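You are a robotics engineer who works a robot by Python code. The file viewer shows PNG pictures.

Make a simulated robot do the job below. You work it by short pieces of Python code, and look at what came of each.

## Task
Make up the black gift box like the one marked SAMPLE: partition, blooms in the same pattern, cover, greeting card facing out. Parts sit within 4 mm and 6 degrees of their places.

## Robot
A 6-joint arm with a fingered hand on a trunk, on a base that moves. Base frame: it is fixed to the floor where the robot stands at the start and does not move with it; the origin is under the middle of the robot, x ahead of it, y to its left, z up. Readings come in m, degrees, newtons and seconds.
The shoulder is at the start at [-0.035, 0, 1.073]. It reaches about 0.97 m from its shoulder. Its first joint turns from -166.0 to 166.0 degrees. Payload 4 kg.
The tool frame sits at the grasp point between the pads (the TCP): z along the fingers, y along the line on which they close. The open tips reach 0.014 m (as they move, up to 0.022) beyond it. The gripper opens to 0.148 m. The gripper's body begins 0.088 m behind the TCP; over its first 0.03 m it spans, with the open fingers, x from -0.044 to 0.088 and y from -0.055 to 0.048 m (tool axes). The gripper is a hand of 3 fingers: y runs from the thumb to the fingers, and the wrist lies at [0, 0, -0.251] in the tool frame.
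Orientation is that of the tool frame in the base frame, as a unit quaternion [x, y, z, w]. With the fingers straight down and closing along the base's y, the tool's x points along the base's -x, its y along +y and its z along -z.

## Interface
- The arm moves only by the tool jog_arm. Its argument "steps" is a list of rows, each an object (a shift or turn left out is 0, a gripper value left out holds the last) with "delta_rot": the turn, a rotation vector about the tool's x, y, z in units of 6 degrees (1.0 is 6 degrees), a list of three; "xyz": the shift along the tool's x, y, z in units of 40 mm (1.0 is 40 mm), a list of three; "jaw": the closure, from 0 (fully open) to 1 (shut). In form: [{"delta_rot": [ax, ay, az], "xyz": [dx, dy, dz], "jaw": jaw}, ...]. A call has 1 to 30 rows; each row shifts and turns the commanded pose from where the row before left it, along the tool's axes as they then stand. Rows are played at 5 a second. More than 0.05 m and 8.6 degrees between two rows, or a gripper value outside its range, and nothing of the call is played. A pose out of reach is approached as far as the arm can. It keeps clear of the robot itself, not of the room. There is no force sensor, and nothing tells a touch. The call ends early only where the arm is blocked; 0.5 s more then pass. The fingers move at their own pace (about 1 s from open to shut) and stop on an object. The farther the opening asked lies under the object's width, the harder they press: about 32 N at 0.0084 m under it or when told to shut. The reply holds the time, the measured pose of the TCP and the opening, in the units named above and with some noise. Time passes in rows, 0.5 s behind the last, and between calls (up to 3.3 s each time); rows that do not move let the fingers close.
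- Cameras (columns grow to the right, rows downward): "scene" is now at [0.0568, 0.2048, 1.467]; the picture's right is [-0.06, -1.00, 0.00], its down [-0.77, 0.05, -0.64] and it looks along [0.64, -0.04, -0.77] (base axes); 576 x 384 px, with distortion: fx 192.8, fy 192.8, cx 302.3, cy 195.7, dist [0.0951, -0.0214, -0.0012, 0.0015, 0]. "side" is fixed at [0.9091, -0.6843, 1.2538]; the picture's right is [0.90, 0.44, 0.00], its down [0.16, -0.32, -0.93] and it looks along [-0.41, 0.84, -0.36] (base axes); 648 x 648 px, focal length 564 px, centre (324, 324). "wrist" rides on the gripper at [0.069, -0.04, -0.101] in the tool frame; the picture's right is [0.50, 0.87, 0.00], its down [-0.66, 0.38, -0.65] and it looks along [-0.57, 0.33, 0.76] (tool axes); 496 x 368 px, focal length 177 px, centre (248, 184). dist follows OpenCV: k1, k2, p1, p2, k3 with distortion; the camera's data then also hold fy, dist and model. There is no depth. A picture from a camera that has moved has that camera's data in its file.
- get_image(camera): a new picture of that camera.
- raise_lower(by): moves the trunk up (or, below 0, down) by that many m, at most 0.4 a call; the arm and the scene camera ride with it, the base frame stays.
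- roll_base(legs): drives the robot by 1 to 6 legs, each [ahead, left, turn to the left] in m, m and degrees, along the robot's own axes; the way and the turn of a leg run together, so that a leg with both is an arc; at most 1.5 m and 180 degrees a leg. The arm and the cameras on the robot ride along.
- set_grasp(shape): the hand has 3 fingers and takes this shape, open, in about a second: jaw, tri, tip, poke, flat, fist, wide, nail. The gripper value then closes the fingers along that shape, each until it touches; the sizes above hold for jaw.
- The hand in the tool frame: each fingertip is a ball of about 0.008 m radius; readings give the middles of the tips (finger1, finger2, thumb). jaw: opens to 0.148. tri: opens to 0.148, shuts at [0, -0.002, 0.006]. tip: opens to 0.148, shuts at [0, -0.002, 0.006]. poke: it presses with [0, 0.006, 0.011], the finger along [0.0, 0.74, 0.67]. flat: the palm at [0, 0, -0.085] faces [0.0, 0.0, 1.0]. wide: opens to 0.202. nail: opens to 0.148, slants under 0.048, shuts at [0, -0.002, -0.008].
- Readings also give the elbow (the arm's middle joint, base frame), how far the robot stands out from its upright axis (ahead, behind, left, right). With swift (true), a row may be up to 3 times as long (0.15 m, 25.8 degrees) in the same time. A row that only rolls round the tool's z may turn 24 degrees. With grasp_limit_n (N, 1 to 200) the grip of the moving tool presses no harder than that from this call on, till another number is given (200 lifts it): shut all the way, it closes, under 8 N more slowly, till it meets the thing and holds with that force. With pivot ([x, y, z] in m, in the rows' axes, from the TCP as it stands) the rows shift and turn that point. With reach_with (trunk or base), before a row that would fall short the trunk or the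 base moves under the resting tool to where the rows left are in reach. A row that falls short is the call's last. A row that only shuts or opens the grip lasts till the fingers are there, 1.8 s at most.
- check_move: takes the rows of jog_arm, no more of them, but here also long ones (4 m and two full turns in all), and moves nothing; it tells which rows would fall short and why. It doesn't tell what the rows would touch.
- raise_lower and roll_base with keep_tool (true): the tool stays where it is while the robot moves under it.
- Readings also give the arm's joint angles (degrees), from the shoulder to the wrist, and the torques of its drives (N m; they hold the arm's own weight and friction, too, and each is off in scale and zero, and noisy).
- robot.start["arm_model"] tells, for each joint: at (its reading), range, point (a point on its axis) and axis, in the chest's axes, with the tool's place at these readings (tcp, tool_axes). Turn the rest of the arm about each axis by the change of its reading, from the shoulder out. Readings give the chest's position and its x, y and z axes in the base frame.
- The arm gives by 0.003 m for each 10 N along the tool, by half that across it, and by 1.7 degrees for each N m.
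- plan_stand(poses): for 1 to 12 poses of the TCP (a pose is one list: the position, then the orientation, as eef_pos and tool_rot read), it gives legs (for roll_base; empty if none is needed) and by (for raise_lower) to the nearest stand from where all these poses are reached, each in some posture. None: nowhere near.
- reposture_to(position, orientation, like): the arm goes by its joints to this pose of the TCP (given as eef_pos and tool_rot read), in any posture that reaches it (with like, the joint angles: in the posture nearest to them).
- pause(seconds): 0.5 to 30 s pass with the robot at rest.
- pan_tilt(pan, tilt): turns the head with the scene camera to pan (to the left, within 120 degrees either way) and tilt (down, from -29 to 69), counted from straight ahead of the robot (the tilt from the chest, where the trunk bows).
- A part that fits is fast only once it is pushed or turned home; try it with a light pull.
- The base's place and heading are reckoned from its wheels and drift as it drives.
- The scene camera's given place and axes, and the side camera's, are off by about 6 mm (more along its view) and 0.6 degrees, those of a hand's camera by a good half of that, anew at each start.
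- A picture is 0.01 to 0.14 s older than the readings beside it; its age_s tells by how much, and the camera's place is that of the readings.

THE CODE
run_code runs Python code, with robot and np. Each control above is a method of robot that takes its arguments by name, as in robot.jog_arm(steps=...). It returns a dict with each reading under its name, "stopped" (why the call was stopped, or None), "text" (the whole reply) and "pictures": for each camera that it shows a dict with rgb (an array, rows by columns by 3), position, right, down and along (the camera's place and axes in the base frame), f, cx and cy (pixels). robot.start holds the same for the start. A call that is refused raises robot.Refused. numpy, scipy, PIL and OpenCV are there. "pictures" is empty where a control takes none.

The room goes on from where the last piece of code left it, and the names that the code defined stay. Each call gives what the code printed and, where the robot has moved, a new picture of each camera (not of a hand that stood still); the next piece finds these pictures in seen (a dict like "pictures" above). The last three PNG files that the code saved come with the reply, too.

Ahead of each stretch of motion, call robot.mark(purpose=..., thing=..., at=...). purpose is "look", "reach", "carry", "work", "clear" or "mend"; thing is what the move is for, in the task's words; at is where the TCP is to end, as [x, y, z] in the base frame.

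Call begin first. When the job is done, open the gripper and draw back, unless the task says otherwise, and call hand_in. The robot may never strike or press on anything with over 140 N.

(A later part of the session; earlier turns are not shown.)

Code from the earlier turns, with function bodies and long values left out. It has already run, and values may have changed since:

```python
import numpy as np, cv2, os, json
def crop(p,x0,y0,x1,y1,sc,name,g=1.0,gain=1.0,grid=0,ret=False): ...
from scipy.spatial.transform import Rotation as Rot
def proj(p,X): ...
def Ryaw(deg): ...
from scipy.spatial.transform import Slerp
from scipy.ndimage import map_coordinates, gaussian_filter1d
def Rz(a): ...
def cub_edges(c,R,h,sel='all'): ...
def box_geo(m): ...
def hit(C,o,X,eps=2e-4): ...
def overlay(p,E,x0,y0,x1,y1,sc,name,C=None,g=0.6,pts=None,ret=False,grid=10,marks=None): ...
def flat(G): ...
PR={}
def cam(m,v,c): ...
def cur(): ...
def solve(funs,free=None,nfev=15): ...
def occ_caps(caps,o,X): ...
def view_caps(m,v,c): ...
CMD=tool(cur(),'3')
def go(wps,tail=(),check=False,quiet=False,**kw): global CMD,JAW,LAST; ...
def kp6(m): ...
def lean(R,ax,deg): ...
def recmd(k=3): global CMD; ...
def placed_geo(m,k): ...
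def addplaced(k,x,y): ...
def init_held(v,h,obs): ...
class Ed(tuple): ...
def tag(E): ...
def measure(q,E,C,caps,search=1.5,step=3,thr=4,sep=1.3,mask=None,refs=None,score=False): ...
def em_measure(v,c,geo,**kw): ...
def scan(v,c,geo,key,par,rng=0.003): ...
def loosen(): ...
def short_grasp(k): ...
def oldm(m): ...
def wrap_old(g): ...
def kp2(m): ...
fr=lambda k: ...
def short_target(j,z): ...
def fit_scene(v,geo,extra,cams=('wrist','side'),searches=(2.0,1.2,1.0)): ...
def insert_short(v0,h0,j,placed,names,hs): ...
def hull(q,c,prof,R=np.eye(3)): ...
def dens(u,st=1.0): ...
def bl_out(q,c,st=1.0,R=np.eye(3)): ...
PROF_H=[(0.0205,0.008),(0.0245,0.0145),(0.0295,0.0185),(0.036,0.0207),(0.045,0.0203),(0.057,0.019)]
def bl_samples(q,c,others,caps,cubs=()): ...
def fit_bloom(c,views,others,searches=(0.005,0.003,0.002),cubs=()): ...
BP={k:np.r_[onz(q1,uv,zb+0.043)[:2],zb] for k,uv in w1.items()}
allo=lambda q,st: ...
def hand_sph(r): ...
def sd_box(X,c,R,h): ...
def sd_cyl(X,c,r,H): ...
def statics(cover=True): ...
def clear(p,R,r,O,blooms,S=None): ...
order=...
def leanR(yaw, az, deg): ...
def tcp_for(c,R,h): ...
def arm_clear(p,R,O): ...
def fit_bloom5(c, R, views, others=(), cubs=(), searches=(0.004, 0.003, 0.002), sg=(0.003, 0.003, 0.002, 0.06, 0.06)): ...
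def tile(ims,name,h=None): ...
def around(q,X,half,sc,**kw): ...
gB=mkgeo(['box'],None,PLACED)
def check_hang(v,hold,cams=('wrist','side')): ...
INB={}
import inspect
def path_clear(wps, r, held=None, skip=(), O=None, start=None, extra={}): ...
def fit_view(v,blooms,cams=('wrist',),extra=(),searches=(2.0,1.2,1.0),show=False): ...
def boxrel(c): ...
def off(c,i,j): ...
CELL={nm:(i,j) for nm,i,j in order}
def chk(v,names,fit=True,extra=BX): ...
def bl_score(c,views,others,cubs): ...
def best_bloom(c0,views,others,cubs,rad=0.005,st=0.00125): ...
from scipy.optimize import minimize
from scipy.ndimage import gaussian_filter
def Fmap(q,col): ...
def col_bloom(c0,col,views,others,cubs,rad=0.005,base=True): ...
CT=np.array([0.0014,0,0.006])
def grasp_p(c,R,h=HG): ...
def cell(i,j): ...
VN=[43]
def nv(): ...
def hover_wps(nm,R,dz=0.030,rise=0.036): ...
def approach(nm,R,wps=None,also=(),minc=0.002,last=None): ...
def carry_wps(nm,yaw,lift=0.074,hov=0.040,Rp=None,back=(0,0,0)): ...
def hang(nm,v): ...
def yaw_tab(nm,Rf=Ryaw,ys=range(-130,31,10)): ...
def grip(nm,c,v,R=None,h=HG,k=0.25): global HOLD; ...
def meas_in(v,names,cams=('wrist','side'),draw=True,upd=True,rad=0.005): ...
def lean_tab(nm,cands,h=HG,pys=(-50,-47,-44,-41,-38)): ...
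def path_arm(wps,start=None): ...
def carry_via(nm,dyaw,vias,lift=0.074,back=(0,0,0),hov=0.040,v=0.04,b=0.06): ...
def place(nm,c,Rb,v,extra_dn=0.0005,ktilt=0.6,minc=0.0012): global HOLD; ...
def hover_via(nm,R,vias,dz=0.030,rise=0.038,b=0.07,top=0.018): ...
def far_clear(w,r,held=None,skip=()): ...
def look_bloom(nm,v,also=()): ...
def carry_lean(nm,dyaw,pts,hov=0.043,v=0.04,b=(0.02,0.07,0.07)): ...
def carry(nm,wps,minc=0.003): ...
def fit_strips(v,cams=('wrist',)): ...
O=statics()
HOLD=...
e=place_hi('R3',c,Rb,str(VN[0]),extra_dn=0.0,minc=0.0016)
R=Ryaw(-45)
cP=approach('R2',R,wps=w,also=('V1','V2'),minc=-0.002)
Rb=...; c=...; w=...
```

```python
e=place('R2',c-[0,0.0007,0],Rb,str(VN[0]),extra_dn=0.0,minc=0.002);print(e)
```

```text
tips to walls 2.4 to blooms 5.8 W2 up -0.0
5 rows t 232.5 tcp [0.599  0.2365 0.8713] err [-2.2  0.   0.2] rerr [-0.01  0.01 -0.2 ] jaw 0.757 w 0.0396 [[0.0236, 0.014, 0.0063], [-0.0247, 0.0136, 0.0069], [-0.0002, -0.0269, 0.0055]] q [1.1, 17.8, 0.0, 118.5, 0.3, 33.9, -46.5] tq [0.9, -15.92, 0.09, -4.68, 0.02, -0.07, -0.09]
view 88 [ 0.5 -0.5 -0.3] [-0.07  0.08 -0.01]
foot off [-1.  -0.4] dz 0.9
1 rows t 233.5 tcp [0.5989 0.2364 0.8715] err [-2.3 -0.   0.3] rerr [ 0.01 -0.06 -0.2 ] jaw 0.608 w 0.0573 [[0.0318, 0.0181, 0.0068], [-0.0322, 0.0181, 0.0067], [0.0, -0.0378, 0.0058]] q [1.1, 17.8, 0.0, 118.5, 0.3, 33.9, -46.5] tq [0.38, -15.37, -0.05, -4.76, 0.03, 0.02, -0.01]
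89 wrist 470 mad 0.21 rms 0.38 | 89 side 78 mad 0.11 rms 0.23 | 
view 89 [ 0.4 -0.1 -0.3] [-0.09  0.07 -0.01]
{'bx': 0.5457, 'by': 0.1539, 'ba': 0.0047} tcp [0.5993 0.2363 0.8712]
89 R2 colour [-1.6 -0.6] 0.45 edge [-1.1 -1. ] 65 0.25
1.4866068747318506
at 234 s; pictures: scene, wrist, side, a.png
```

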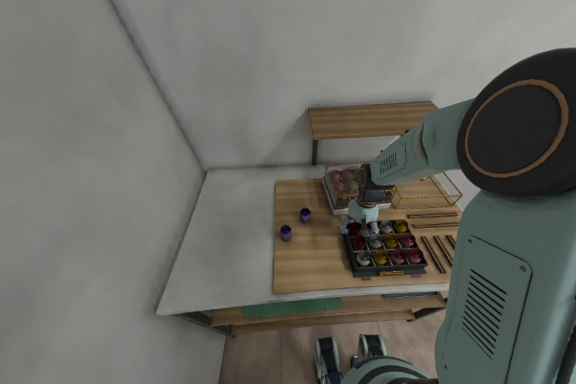

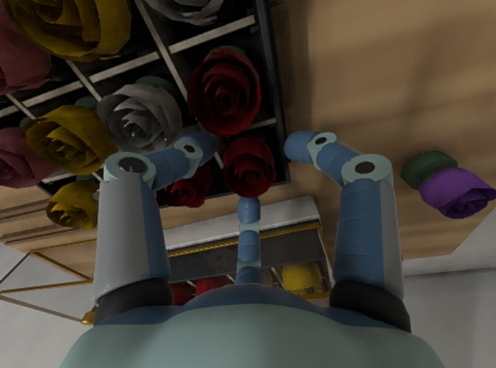

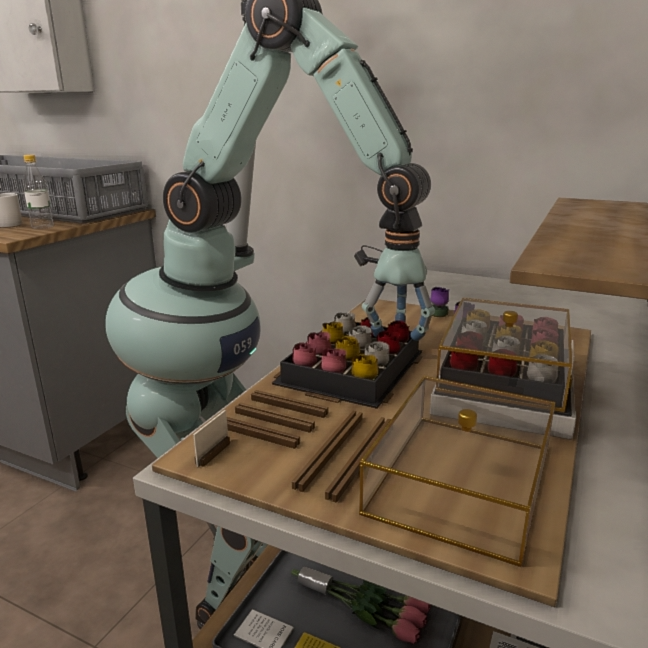

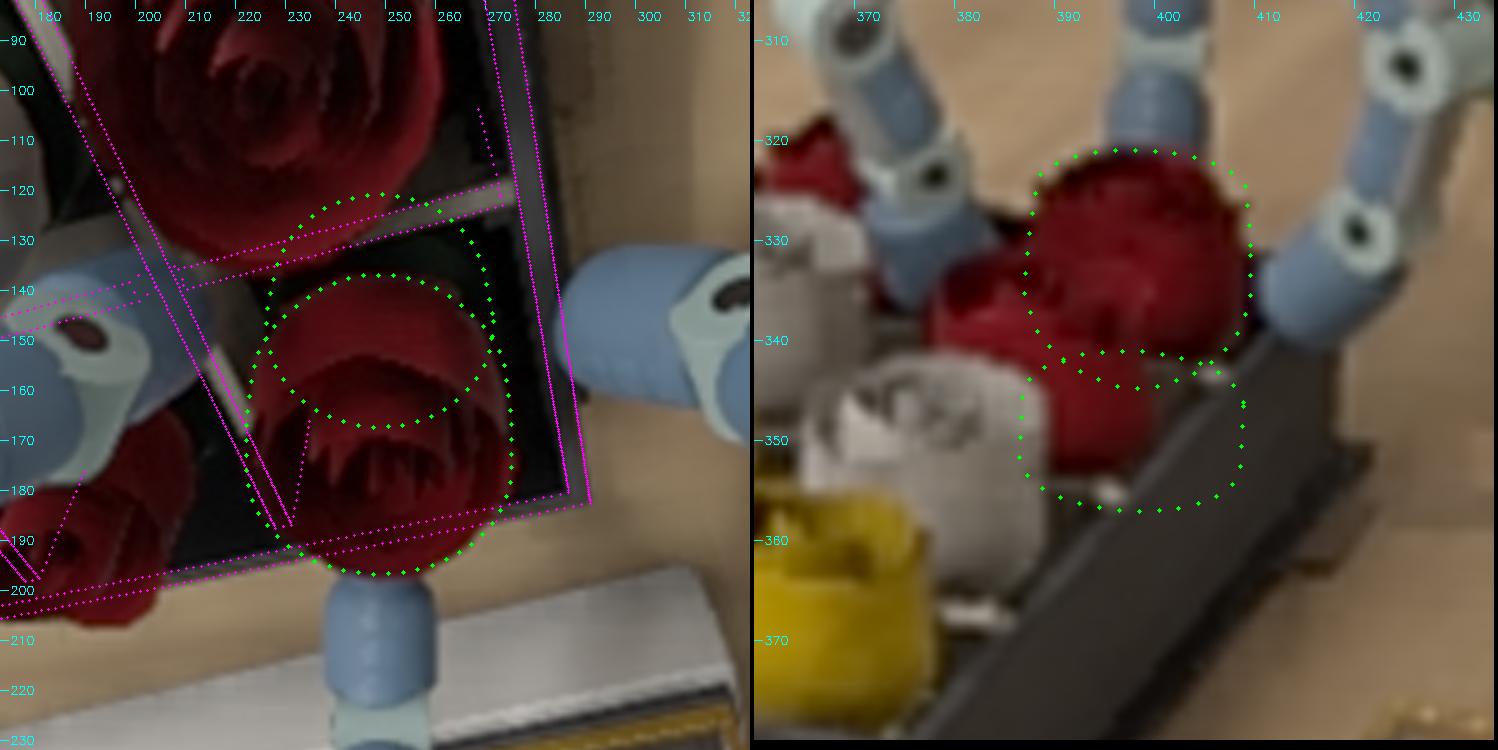

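```python
m=cur()
q=cam(m,'89','side')
ims=[crop(q,445,395,495,445,14,'',g=0.7,grid=10,ret=True),crop(q,485,300,535,350,14,'',g=0.7,grid=10,ret=True)];tile(ims,'a.png')
crop(cam(m,'76','wrist'),0,0,240,160,6,'b.png',g=0.55,grid=20)
crop(q,345,365,585,585,6,'c.png',g=0.7,grid=20)
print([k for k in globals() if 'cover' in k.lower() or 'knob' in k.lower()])
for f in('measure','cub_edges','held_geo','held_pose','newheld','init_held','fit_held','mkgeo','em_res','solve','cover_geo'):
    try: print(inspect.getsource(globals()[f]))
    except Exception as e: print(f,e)
```

```text
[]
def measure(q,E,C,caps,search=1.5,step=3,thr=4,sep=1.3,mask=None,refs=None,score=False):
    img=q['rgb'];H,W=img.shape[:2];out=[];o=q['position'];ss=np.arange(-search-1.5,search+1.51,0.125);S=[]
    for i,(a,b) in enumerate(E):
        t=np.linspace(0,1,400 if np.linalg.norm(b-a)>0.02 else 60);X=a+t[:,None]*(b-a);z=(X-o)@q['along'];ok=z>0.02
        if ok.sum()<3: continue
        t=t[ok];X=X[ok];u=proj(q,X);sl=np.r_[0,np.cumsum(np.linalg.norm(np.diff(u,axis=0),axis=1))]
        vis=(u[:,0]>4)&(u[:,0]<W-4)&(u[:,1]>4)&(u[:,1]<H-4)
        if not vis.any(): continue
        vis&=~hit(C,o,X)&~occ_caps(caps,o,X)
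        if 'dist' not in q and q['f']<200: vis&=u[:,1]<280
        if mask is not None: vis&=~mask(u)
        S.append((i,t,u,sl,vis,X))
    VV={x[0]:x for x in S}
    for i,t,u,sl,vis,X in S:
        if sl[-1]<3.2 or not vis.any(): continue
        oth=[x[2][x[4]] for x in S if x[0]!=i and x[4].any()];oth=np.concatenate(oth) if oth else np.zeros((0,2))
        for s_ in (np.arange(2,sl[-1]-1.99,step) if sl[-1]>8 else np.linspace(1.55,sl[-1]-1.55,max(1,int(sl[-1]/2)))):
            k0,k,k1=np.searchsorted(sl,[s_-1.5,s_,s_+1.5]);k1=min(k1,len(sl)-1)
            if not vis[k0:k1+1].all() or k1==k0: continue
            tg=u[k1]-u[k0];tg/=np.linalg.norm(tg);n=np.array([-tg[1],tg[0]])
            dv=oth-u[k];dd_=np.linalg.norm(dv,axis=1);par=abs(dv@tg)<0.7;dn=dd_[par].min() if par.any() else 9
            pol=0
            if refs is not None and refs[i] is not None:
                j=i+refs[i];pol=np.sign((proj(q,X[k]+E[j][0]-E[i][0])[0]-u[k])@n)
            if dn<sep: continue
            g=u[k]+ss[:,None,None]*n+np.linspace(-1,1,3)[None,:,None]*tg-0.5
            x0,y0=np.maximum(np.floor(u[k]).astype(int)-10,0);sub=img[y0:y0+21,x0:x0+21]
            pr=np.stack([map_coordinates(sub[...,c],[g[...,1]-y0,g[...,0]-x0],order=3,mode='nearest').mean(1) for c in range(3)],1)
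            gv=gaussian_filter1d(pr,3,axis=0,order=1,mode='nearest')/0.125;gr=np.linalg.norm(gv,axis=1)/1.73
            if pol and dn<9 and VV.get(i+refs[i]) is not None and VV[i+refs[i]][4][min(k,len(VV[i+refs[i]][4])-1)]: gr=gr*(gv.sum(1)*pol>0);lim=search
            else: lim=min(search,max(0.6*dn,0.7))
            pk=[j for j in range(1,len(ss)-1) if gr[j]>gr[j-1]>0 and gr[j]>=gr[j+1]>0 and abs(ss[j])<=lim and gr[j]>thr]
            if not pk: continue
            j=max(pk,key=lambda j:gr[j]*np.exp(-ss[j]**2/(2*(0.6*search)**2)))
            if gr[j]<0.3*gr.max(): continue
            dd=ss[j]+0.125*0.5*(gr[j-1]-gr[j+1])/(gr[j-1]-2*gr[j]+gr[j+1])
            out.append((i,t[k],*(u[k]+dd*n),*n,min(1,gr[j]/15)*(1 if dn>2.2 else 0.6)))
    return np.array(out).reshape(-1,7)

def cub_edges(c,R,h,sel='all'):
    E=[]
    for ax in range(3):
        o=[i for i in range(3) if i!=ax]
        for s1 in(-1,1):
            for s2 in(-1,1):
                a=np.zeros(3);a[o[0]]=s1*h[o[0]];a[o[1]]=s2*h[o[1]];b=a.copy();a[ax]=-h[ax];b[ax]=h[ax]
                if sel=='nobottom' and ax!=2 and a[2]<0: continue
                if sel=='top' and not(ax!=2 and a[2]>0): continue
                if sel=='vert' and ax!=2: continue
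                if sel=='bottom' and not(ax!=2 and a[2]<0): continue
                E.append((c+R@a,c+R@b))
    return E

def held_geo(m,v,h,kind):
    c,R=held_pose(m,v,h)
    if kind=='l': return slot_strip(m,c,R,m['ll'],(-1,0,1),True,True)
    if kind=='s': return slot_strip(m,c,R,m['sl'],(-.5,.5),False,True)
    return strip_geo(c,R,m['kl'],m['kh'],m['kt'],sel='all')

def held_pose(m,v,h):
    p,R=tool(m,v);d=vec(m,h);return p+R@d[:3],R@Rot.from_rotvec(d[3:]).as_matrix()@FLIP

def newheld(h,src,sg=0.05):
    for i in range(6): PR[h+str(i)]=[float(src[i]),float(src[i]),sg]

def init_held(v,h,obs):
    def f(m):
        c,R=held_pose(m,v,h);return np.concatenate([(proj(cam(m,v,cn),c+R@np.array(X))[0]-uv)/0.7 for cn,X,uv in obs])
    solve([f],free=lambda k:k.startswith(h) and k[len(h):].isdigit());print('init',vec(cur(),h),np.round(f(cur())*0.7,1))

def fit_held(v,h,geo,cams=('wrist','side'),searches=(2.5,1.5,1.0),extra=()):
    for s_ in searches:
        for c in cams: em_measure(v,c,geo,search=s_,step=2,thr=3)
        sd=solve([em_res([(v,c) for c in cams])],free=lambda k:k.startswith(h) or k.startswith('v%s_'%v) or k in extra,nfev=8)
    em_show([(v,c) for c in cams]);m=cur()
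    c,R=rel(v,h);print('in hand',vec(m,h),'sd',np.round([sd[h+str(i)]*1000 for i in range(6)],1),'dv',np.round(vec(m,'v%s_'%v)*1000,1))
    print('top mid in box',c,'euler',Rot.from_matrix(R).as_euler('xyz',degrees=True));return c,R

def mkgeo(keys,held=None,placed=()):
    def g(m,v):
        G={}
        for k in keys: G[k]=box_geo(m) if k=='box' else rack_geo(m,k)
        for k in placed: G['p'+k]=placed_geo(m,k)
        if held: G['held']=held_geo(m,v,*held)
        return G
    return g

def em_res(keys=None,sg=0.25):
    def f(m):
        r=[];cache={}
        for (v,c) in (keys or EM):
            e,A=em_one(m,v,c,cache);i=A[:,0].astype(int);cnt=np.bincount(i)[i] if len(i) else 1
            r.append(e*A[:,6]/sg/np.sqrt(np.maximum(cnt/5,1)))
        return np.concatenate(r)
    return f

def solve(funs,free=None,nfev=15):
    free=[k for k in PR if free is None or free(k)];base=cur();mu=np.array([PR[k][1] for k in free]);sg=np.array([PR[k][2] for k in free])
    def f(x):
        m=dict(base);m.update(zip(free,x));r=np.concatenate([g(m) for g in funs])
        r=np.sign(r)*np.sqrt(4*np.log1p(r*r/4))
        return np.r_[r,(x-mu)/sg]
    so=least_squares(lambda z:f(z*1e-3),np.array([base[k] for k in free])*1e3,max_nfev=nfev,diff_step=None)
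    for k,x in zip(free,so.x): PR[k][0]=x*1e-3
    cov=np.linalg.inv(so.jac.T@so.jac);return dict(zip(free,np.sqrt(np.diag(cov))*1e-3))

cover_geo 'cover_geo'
at 234 s; pictures: a.png, b.png, c.png
```

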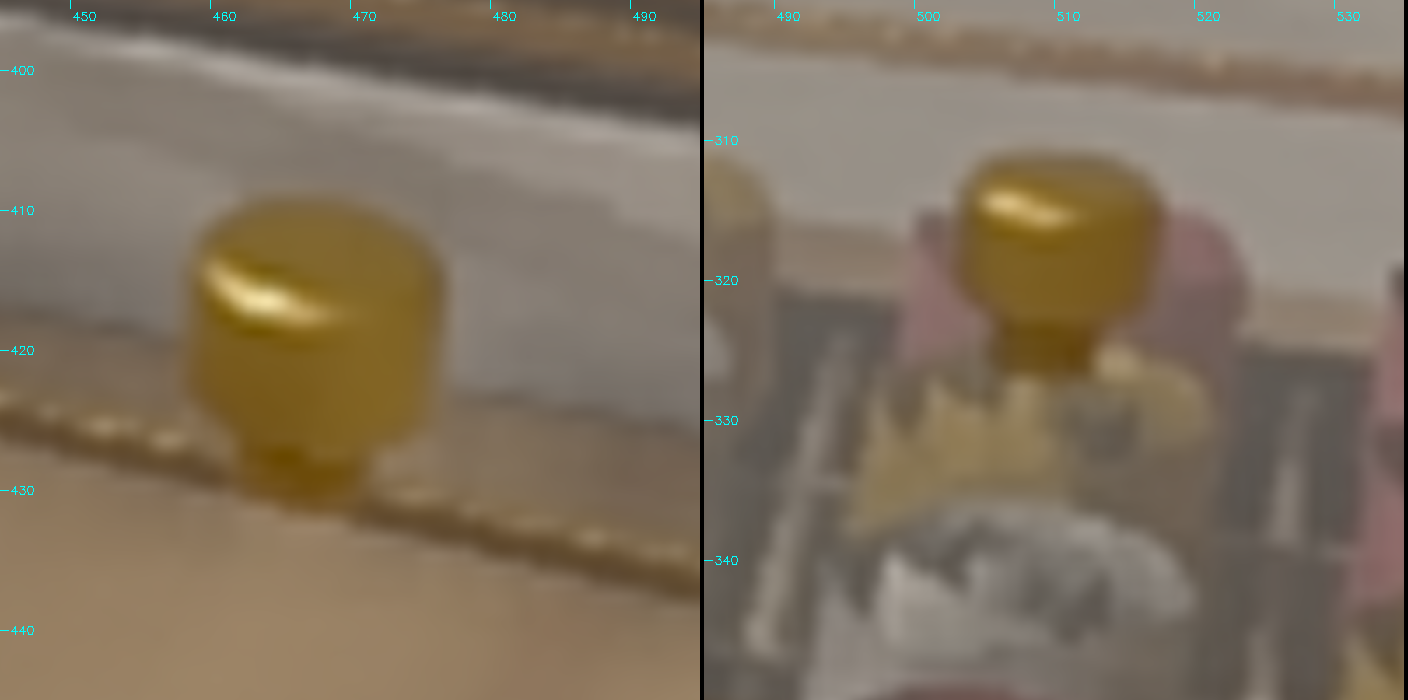

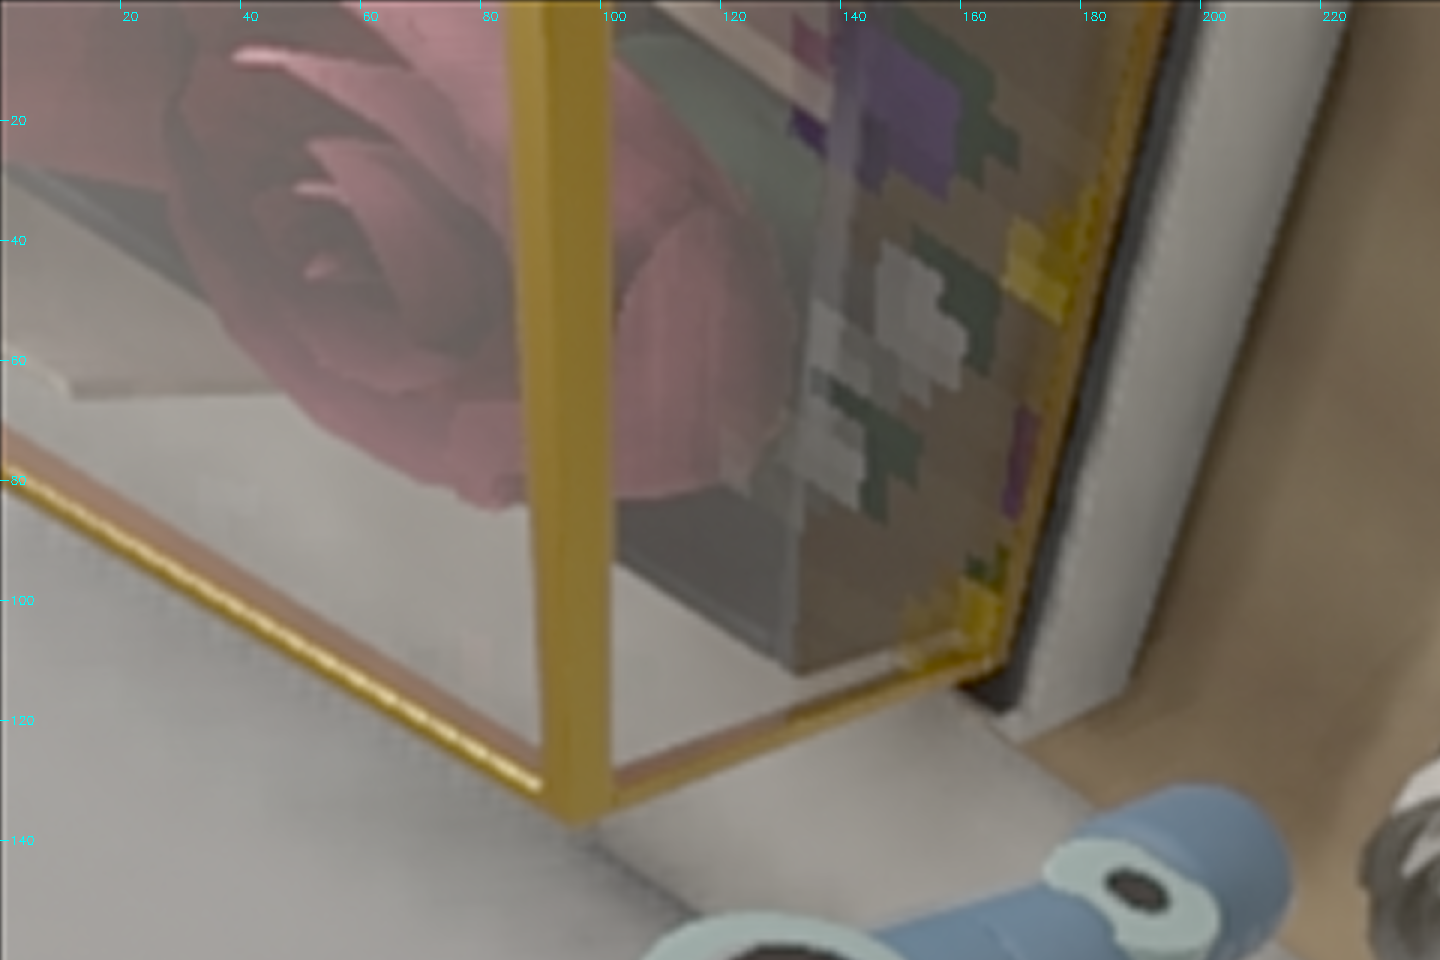

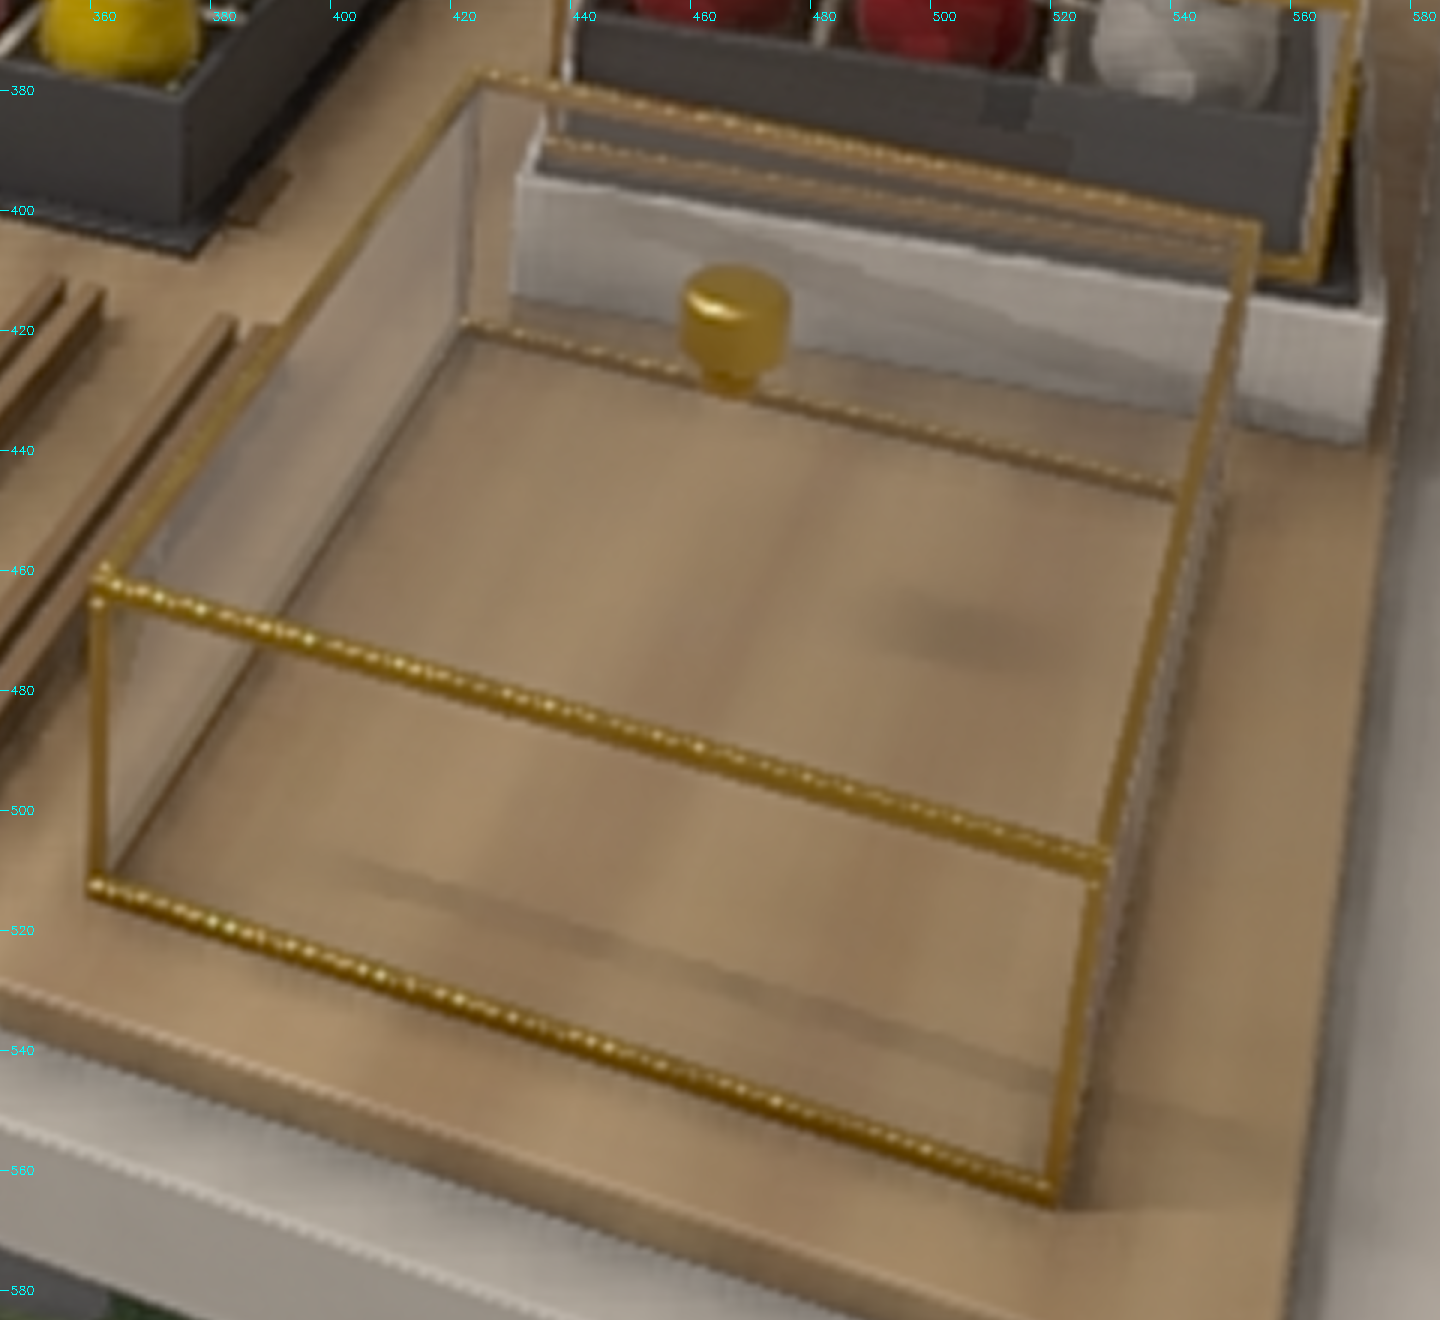

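```python
def gold(q):
    im=np.asarray(q['rgb'],float);return 1-(im[...,2]+8)/((im[...,0]+im[...,1])/2+8)
def cov_edges(m,c,R):   # c: middle of the bottom face
    return cub_edges(c+R[:,2]*(m['czb']+m['czt'])/2,R,[m['cw']/2,m['cl']/2,(m['czt']-m['czb'])/2])
def ridge(q,E,C,caps,search=2.0,step=4,thr=0.06,bw=0.0032):
    G=gold(q);H,W=G.shape;o=q['position'];out=[];S=[]
    for a,b in E:
        t=np.linspace(0,1,300);X=a+t[:,None]*(b-a);ok=(X-o)@q['along']>0.03
        if ok.sum()<3: S.append(None);continue
        X=X[ok];t=t[ok];u=proj(q,X);vis=(u[:,0]>8)&(u[:,0]<W-8)&(u[:,1]>8)&(u[:,1]<(H-8 if q['f']>180 else 280))&~occ_caps(caps,o,X)
        if C: vis&=~hit(C,o,X)
        S.append((t,X,u,vis))
    for i,s in enumerate(S):
        if s is None or not s[3].any(): continue
        t,X,u,vis=s;sl=np.r_[0,np.cumsum(np.linalg.norm(np.diff(u,axis=0),axis=1))];oth=np.concatenate([x[2] for j,x in enumerate(S) if j!=i and x is not None])
        for s_ in np.arange(4,sl[-1]-4,step):
            k0,k,k1=np.searchsorted(sl,[s_-2.5,s_,s_+2.5]);k1=min(k1,len(t)-1)
            if k1==k0 or not vis[k0:k1+1].all(): continue
            tg=u[k1]-u[k0];tg/=np.linalg.norm(tg);n=np.array([-tg[1],tg[0]]);hw=0.5*bw*q['f']/((X[k]-o)@q['along'])+1.6
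            if np.linalg.norm(oth-u[k],axis=1).min()<2*hw+1: continue
            ss=np.arange(-search-hw-1,search+hw+1.01,0.125);g=u[k]+ss[:,None,None]*n+np.linspace(-2,2,5)[None,:,None]*tg-0.5
            pr=map_coordinates(G,[g[...,1],g[...,0]],order=1,mode='nearest').mean(1);kk=int(round(hw/0.125));ps=gaussian_filter1d(pr,max(3,kk*0.35),mode='nearest')
            J=np.where(abs(ss)<=search)[0];sc=ps[J]-np.maximum(pr[J-kk],pr[J+kk]);j=J[np.argmax(sc)]
            if sc.max()<thr or j in(J[0],J[-1]): continue
            lo,hi=pr[j-kk],pr[j+kk];pk=ps[j];seg=pr[j-kk:j+kk+1];x=ss[j-kk:j+kk+1]
            a=np.clip((seg[:kk]-lo)/(pk-lo),0,1).sum()*0.125;b=np.clip((seg[kk+1:]-hi)/(pk-hi),0,1).sum()*0.125
            out.append((i,t[k],*(u[k]+(ss[j]+(b-a)/2)*n),*n,min(1,sc.max()/0.25),a+b))
    return np.array(out).reshape(-1,8)
RM={}
def rid_res(keys,posef,sg=0.35):
    def f(m):
        r=[]
        for v,cn in keys:
            A=RM[(v,cn)]
            if not len(A): continue
            E=np.array(cov_edges(m,*posef(m,v)));i=A[:,0].astype(int);X=E[i,0]+A[:,1:2]*(E[i,1]-E[i,0]);cnt=np.bincount(i)[i]
            r.append(((proj(cam(m,v,cn),X)-A[:,2:4])*A[:,4:6]).sum(1)*A[:,6]/sg/np.sqrt(np.maximum(cnt/5,1)))
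        return np.concatenate(r)
    return f
def rid_meas(keys,posef,search,occ=True):
    m=cur()
    for v,cn in keys:
        C=box_geo(m)[0] if occ else [];caps=view_caps(m,v,cn)+[(b+[0,0,0.03],b+[0,0,0.04],0.023) for b in INB.values()]
        RM[(v,cn)]=ridge(cam(m,v,cn),cov_edges(m,*posef(m,v)),C,caps,search)
PR['czb']=[0.0013,0.0013,0.001];PR['czt']=[0.0704,0.0704,0.003]
for k in('cx','cy','ca','cl','cw'): PR[k][1]=PR[k][0]
on_table=lambda m,v:(np.array([m['cx'],m['cy'],m['zb']]),Rz(m['ca']))
KEYS=[('89','side'),('55','side')]+[(v,'wrist') for v in('57','61','65','69','73','75','78','80','83','87')]
for s_ in(2.5,1.5):
    rid_meas(KEYS,on_table,s_);sd=solve([rid_res(KEYS,on_table)],free=lambda k:k in('cx','cy','ca','cl','cw','czb','czt'))
print({k:(round(float(PR[k][0]),4),round(float(sd[k])*1e3,2)) for k in sd})
m=cur()
for k in KEYS:
    r=rid_res([k],on_table,1)(m);print(k,len(RM[k]),np.round(np.median(abs(r)),2),np.unique(RM[k][:,0]).astype(int))
E=cov_edges(m,*on_table(m,0))
overlay(cam(m,'89','side'),E,345,365,585,585,6,'a.png',pts=RM[('89','side')][:,2:4],grid=20)
overlay(cam(m,'73','wrist'),E,70,190,280,320,7,'b.png',pts=RM[('73','wrist')][:,2:4],grid=20)
```

```text
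{'cx': (0.7959, 0.84), 'cy': (-0.0819, 0.11), 'ca': (0.0037, 1.1), 'cl': (0.2318, 0.26), 'cw': (0.1751, 1.66), 'czb': (0.0016, 0.12), 'czt': (0.0701, 0.09)}
('89', 'side') 153 0.06 [0 1 2 3 5 8]
('55', 'side') 153 0.07 [0 1 2 3 4 5 8]
('57', 'wrist') 22 0.11 [ 4  5 11]
('61', 'wrist') 18 0.08 [2 4 5 9]
('65', 'wrist') 15 0.04 [2 5 6 8 9]
('69', 'wrist') 16 0.16 [0 4 5 8]
('73', 'wrist') 28 0.07 [4 5 6]
('75', 'wrist') 24 0.15 [4 5 8]
('78', 'wrist') 26 0.18 [2 3 4 5 6 8 9]
('80', 'wrist') 26 0.22 [1 2 4 5 6 8 9]
('83', 'wrist') 32 0.18 [0 1 2 3 4 5 7 8]
('87', 'wrist') 39 0.17 [0 1 4 5 8]
at 234 s; pictures: a.png, b.png
```

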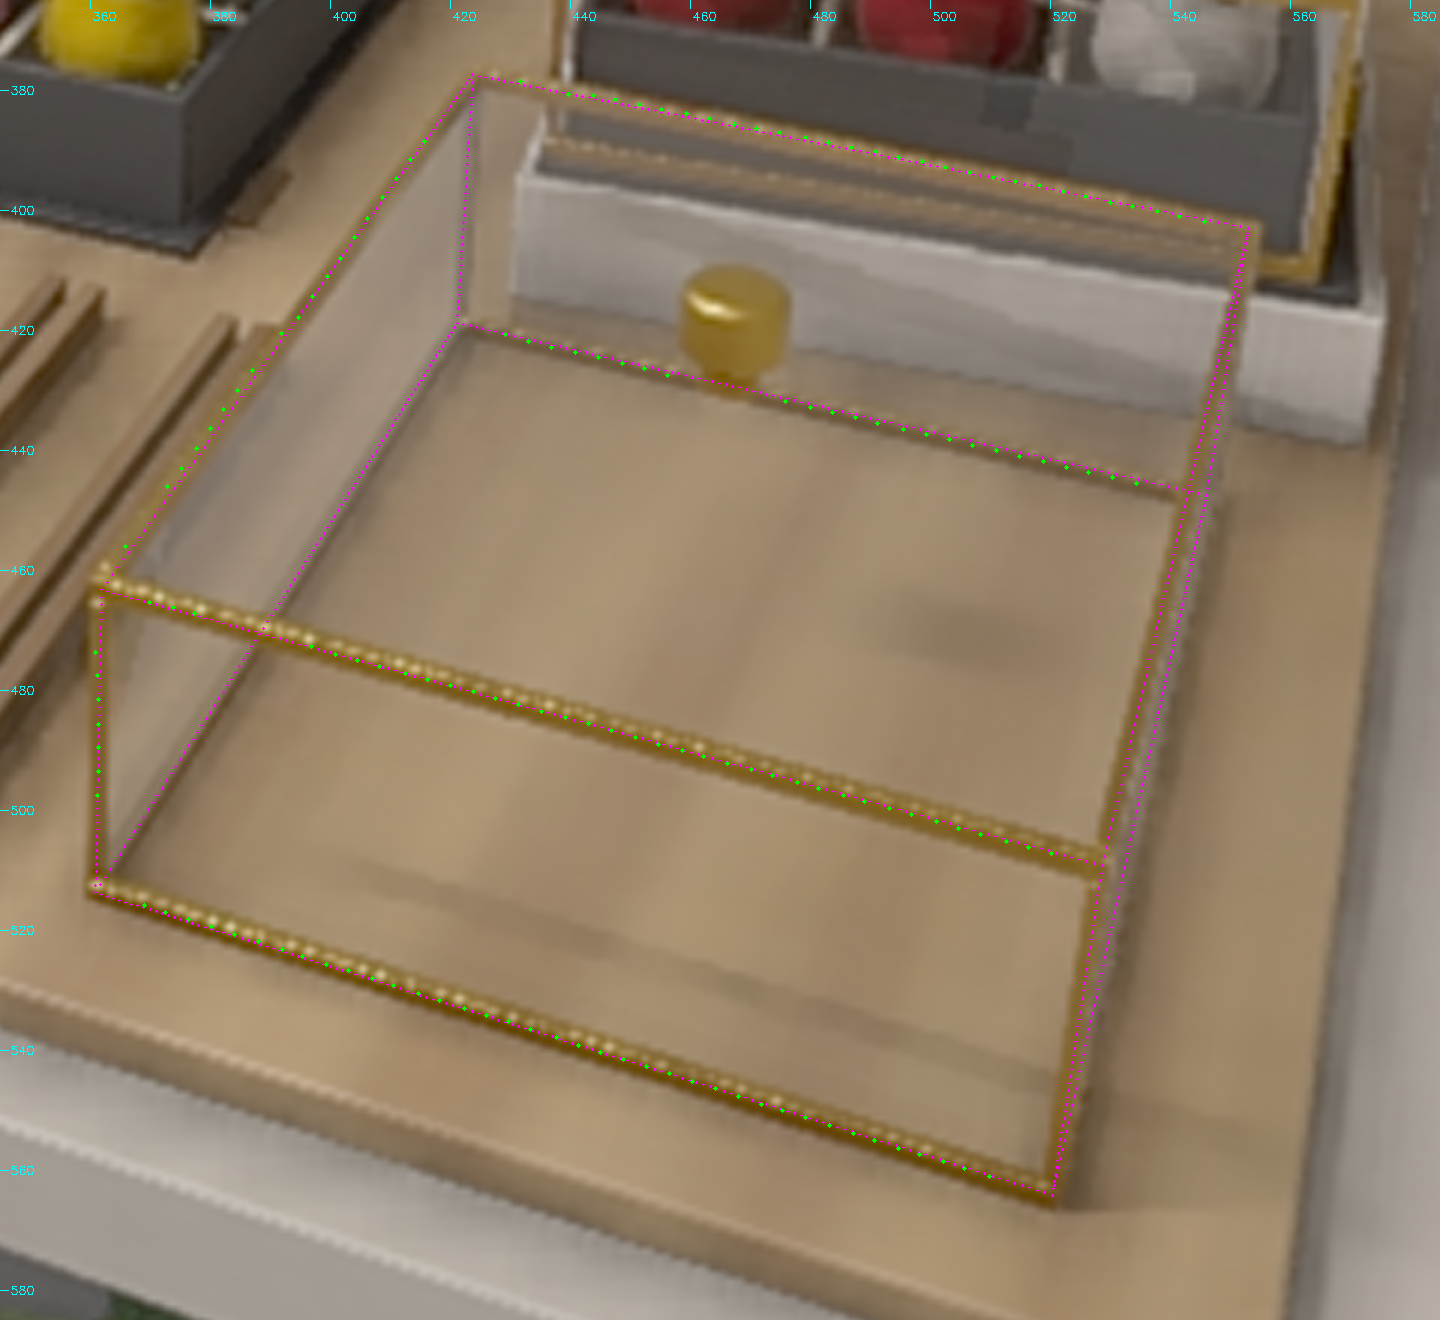

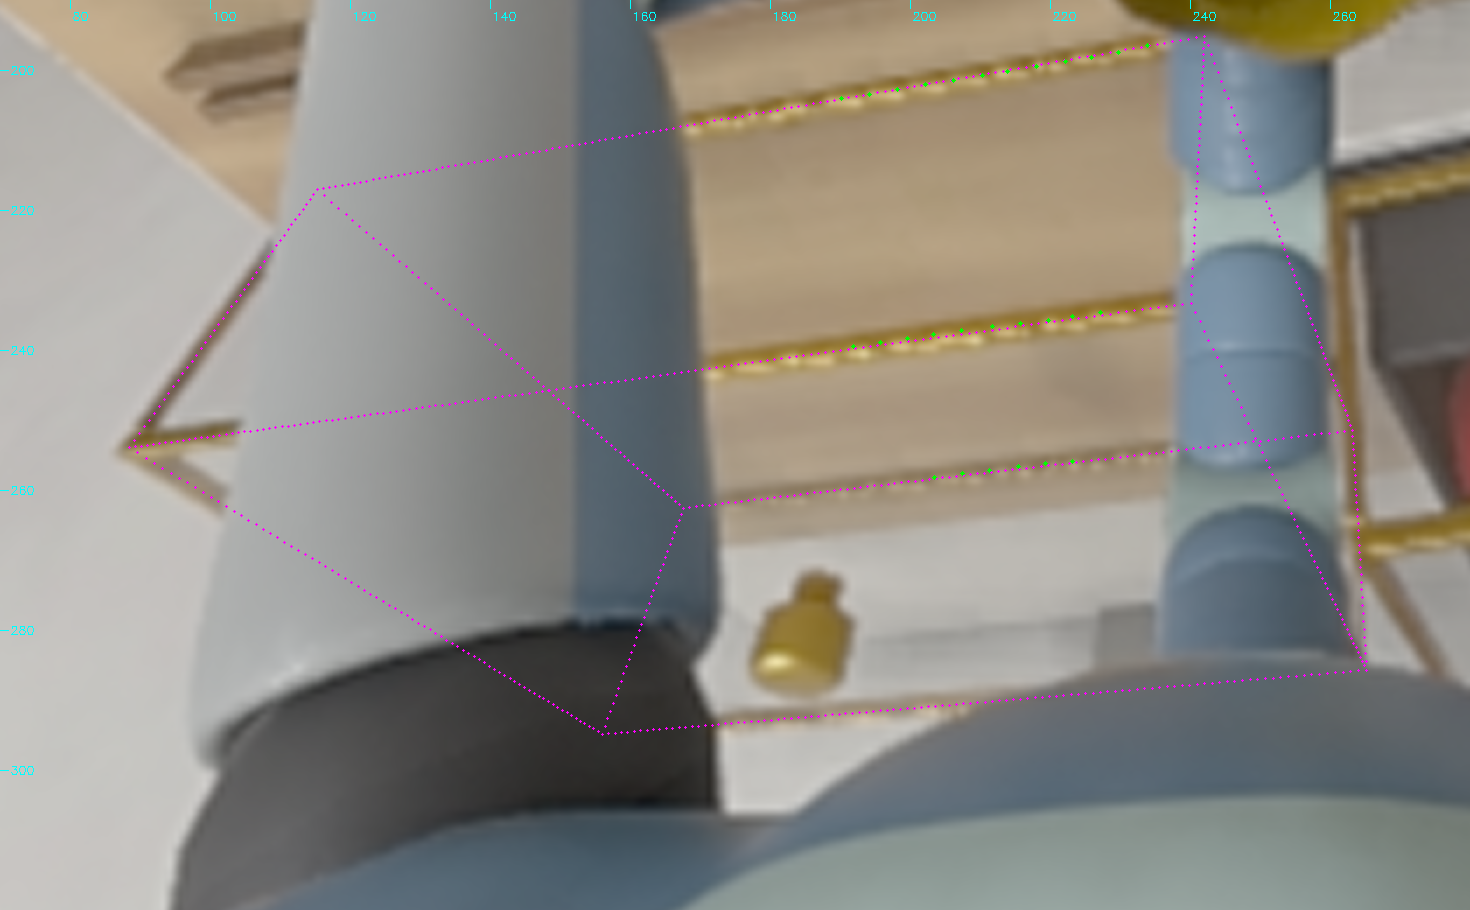

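```python
m=cur();kc=np.array([m['cx'],m['cy'],m['zb']])
def knob_out(q,c,r,z0,z1,st=1.5,R=np.eye(3)):
    return np.r_[dens(hull(q,c,[(z0,r-0.002),(z0+0.002,r),(z1-0.003,r),(z1,r-0.003)],R)[0],st),dens(hull(q,c,[(0.0712,r/2),(z0,r/2)],R)[0],st)]
def fit_knob(x0,views):
    def f(x):
        s=0
        for q in views:
            G=gaussian_filter(gold(q),0.5);c=np.r_[x[:2]*1e-3,m['zb']];r,z0,z1=x[2:]*1e-3
            u=dens(hull(q,c,[(z0,r-0.002),(z0+0.002,r),(z1-0.003,r),(z1,r-0.003)])[0],0.7);T=np.roll(u,-2,0)-np.roll(u,2,0);N=np.c_[T[:,1],-T[:,0]];N/=np.linalg.norm(N,axis=1)[:,None];N*=np.sign(((u-u.mean(0))*N).sum(1))[:,None]
            g=lambda P:map_coordinates(G,[P[:,1]-.5,P[:,0]-.5],order=1);s+=(g(u+0.8*N)-g(u-0.8*N)).mean()
        return s
    return minimize(f,x0,method='Powell',options=dict(xtol=0.02)).x
vs=[cam(m,'89','side')]+[cam(m,v,'wrist') for v in('57','73','75')]
x=fit_knob(np.array([kc[0]*1e3,kc[1]*1e3,11,80,96]),vs);print(x)
tile([around(q,kc+[0,0,0.085],16,12,pts=knob_out(q,np.r_[x[:2]*1e-3,m['zb']],*x[2:]*1e-3)) for q in vs],'a.png')
```

```text
[795.9512 -82.3078   9.6976  78.6451  95.1252]
at 234 s; pictures: a.png
```

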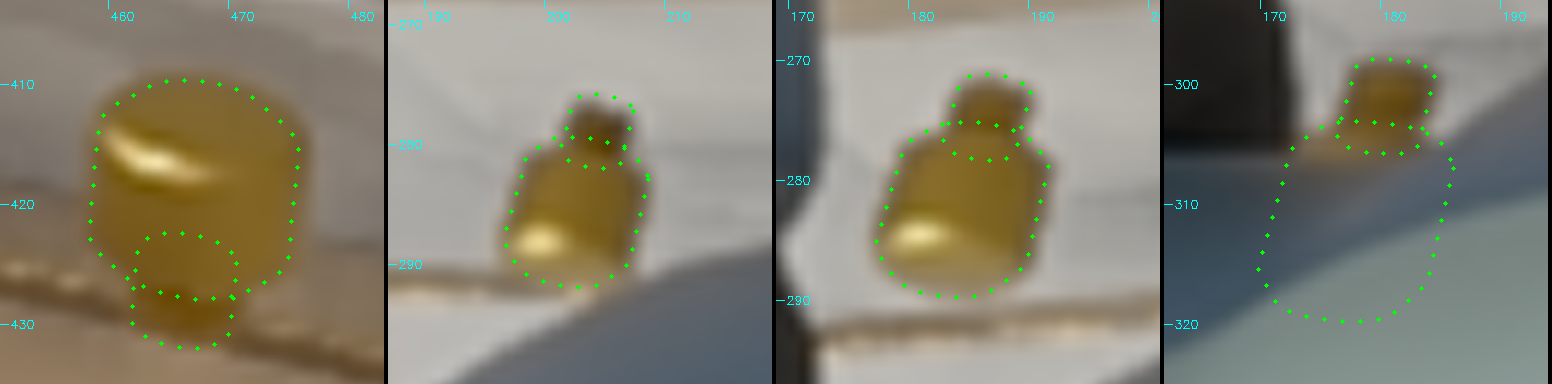

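```python
fit_strips('87');fit_strips('89')
m=cur()
def meas_multi(names,VS):
    out={}
    for nm in names:
        vs=[(cam(m,v,cn),view_caps(m,v,cn)) for v,cn in VS if not(nm=='R2' and v!='89') and not(nm=='R3' and int(v)<85)];cubs=flat(gB(m,'89'))[0]
        oth=[b for k,b in INB.items() if k!=nm and np.linalg.norm(b-INB[nm])<0.13]
        try: c,n,e=fit_bloom(INB[nm],vs,oth,cubs=cubs,searches=(0.002,0.0015,0.0012));print(nm,CELL[nm],'was',off(INB[nm],*CELL[nm]),'now',off(c,*CELL[nm]),n,round(e,2));out[nm]=c
        except ValueError: print(nm,'unseen')
    return out
res=meas_multi([o[0] for o in order],[('87','wrist'),('89','wrist'),('85','wrist'),('89','side')])
q=cam(m,'87','wrist');overlay(q,[],0,0,320,215,4.5,'a.png',pts=np.concatenate([dens(hull(q,c,PROF_H)[0],4) for k,c in res.items() if k!='R2' and (c+[0,0,.05]-q['position'])@q['along']>0.05]),grid=20)
KN=np.array([0.7960,-0.0823,0.8975])
R=leanR(-45,185,6);g=KN-R@CT;h=g-R[:,2]*0.026;sl=Slerp([0,1],Rot.from_matrix([CMD[1],R]))
w=[dict(p=CMD[0]+[0,0,0.04],v=0.02,b=0.012),dict(p=[0.612,-0.025,0.935],R=sl(0.6).as_matrix(),v=0.045,b=0.11),dict(p=h+[-0.012,0.002,0.010],R=R,v=0.04,b=0.012),dict(p=h,v=0.016)]
O=statics()
for k in('sample','shelf','knob','cover'): print(k,path_clear(w,0.037,O={k:O[k]},skip=(*INB,*BP)),clear(g,R,0.037,{k:O[k]},{}))
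print(path_clear(w,0.037,O={'k':O['sknob']}),path_arm(w),arm_clear(g,R,O)[:2]);tr=go(w,check=True)
```

```text
87 wrist 539 mad 0.22 rms 0.29 | 
view 87 [-0.6  0.3 -0.1] [ 0.12 -0.07  0.01]
{'SL_y': 55.2, 'SL_w': 2.6, 'SL_r': 1.1, 'SM_y': 0.3, 'SM_w': 1.8, 'SM_r': -1.3, 'SR_y': -54.9, 'SR_w': 1.6, 'SR_r': -2.2}
89 wrist 505 mad 0.18 rms 0.28 | 
view 89 [ 0.4 -0.2 -0.3] [-0.08  0.07 -0.01]
{'SL_y': 55.2, 'SL_w': 2.8, 'SL_r': -0.4, 'SM_y': 0.6, 'SM_w': 2.0, 'SM_r': -2.9, 'SR_y': -55.1, 'SR_w': 1.7, 'SR_r': -3.3}
P3 (0, 3) was [0.5 1. ] now [0.4 1.8] 42 0.29
P1 (0, 2) was [ 0.1 -0.8] now [ 0.6 -0.9] 60 0.26
Y2 (0, 1) was [ 1.4 -0.4] now [ 1.9 -0.4] 64 0.19
W1 (0, 0) was [ 0.4 -0.3] now [ 1.  -1.9] 41 0.18
P2 (1, 3) was [ 1.4 -0.9] now [ 0.7 -1.8] 100 0.24
Y3 (1, 2) was [-0.1  0.2] now [0.5 0. ] 118 0.28
W2 (1, 1) was [ 1.  -1.7] now [ 1.  -0.8] 115 0.3
R1 (1, 0) was [0.2 0. ] now [-0.  -0.2] 134 0.21
Y1 (2, 3) was [-0.  -1.1] now [ 0.1 -1.4] 75 0.24
W3 (2, 2) was [-0.5 -1.8] now [-0.7 -1.7] 45 0.26
R3 (2, 1) was [-0.3 -1. ] now [-0.7 -0.8] 92 0.28
R2 (2, 0) was [-1.1 -1. ] now [-1. -1.] 65 0.29
sample (16, (np.float64(0.0343), 'sample', 1), (9, None, None)) (np.float64(0.07816266242932515), 'sample')
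shelf (16, (np.float64(0.0048), 'shelf', 15), (9, None, None)) (np.float64(0.0076555842312546404), 'shelf')
knob (16, (np.float64(0.016300000000000002), 'knob', 15), (9, None, None)) (np.float64(0.01050061986171591), 'knob')
cover (16, (np.float64(0.0288), 'cover', 15), (9, None, None)) (np.float64(0.0029313478494110354), 'cover')
(16, (np.float64(0.0045), 'R2', 0), (9, None, None)) (45.4, 7.191169503812727e-10) (np.float64(0.021001073751218787), array([ 29.4496,  52.8645,   0.    ,  45.926 ,   8.7728,  67.9743, -77.1689]))
16 every row is in reach
fingertips at the last pose, as now bent (base frame): [[0.783, -0.049, 0.922], [0.827, -0.095, 0.927], [0.766, -0.111, 0.92]]
at 234 s; pictures: scene, wrist, side, a.png
```

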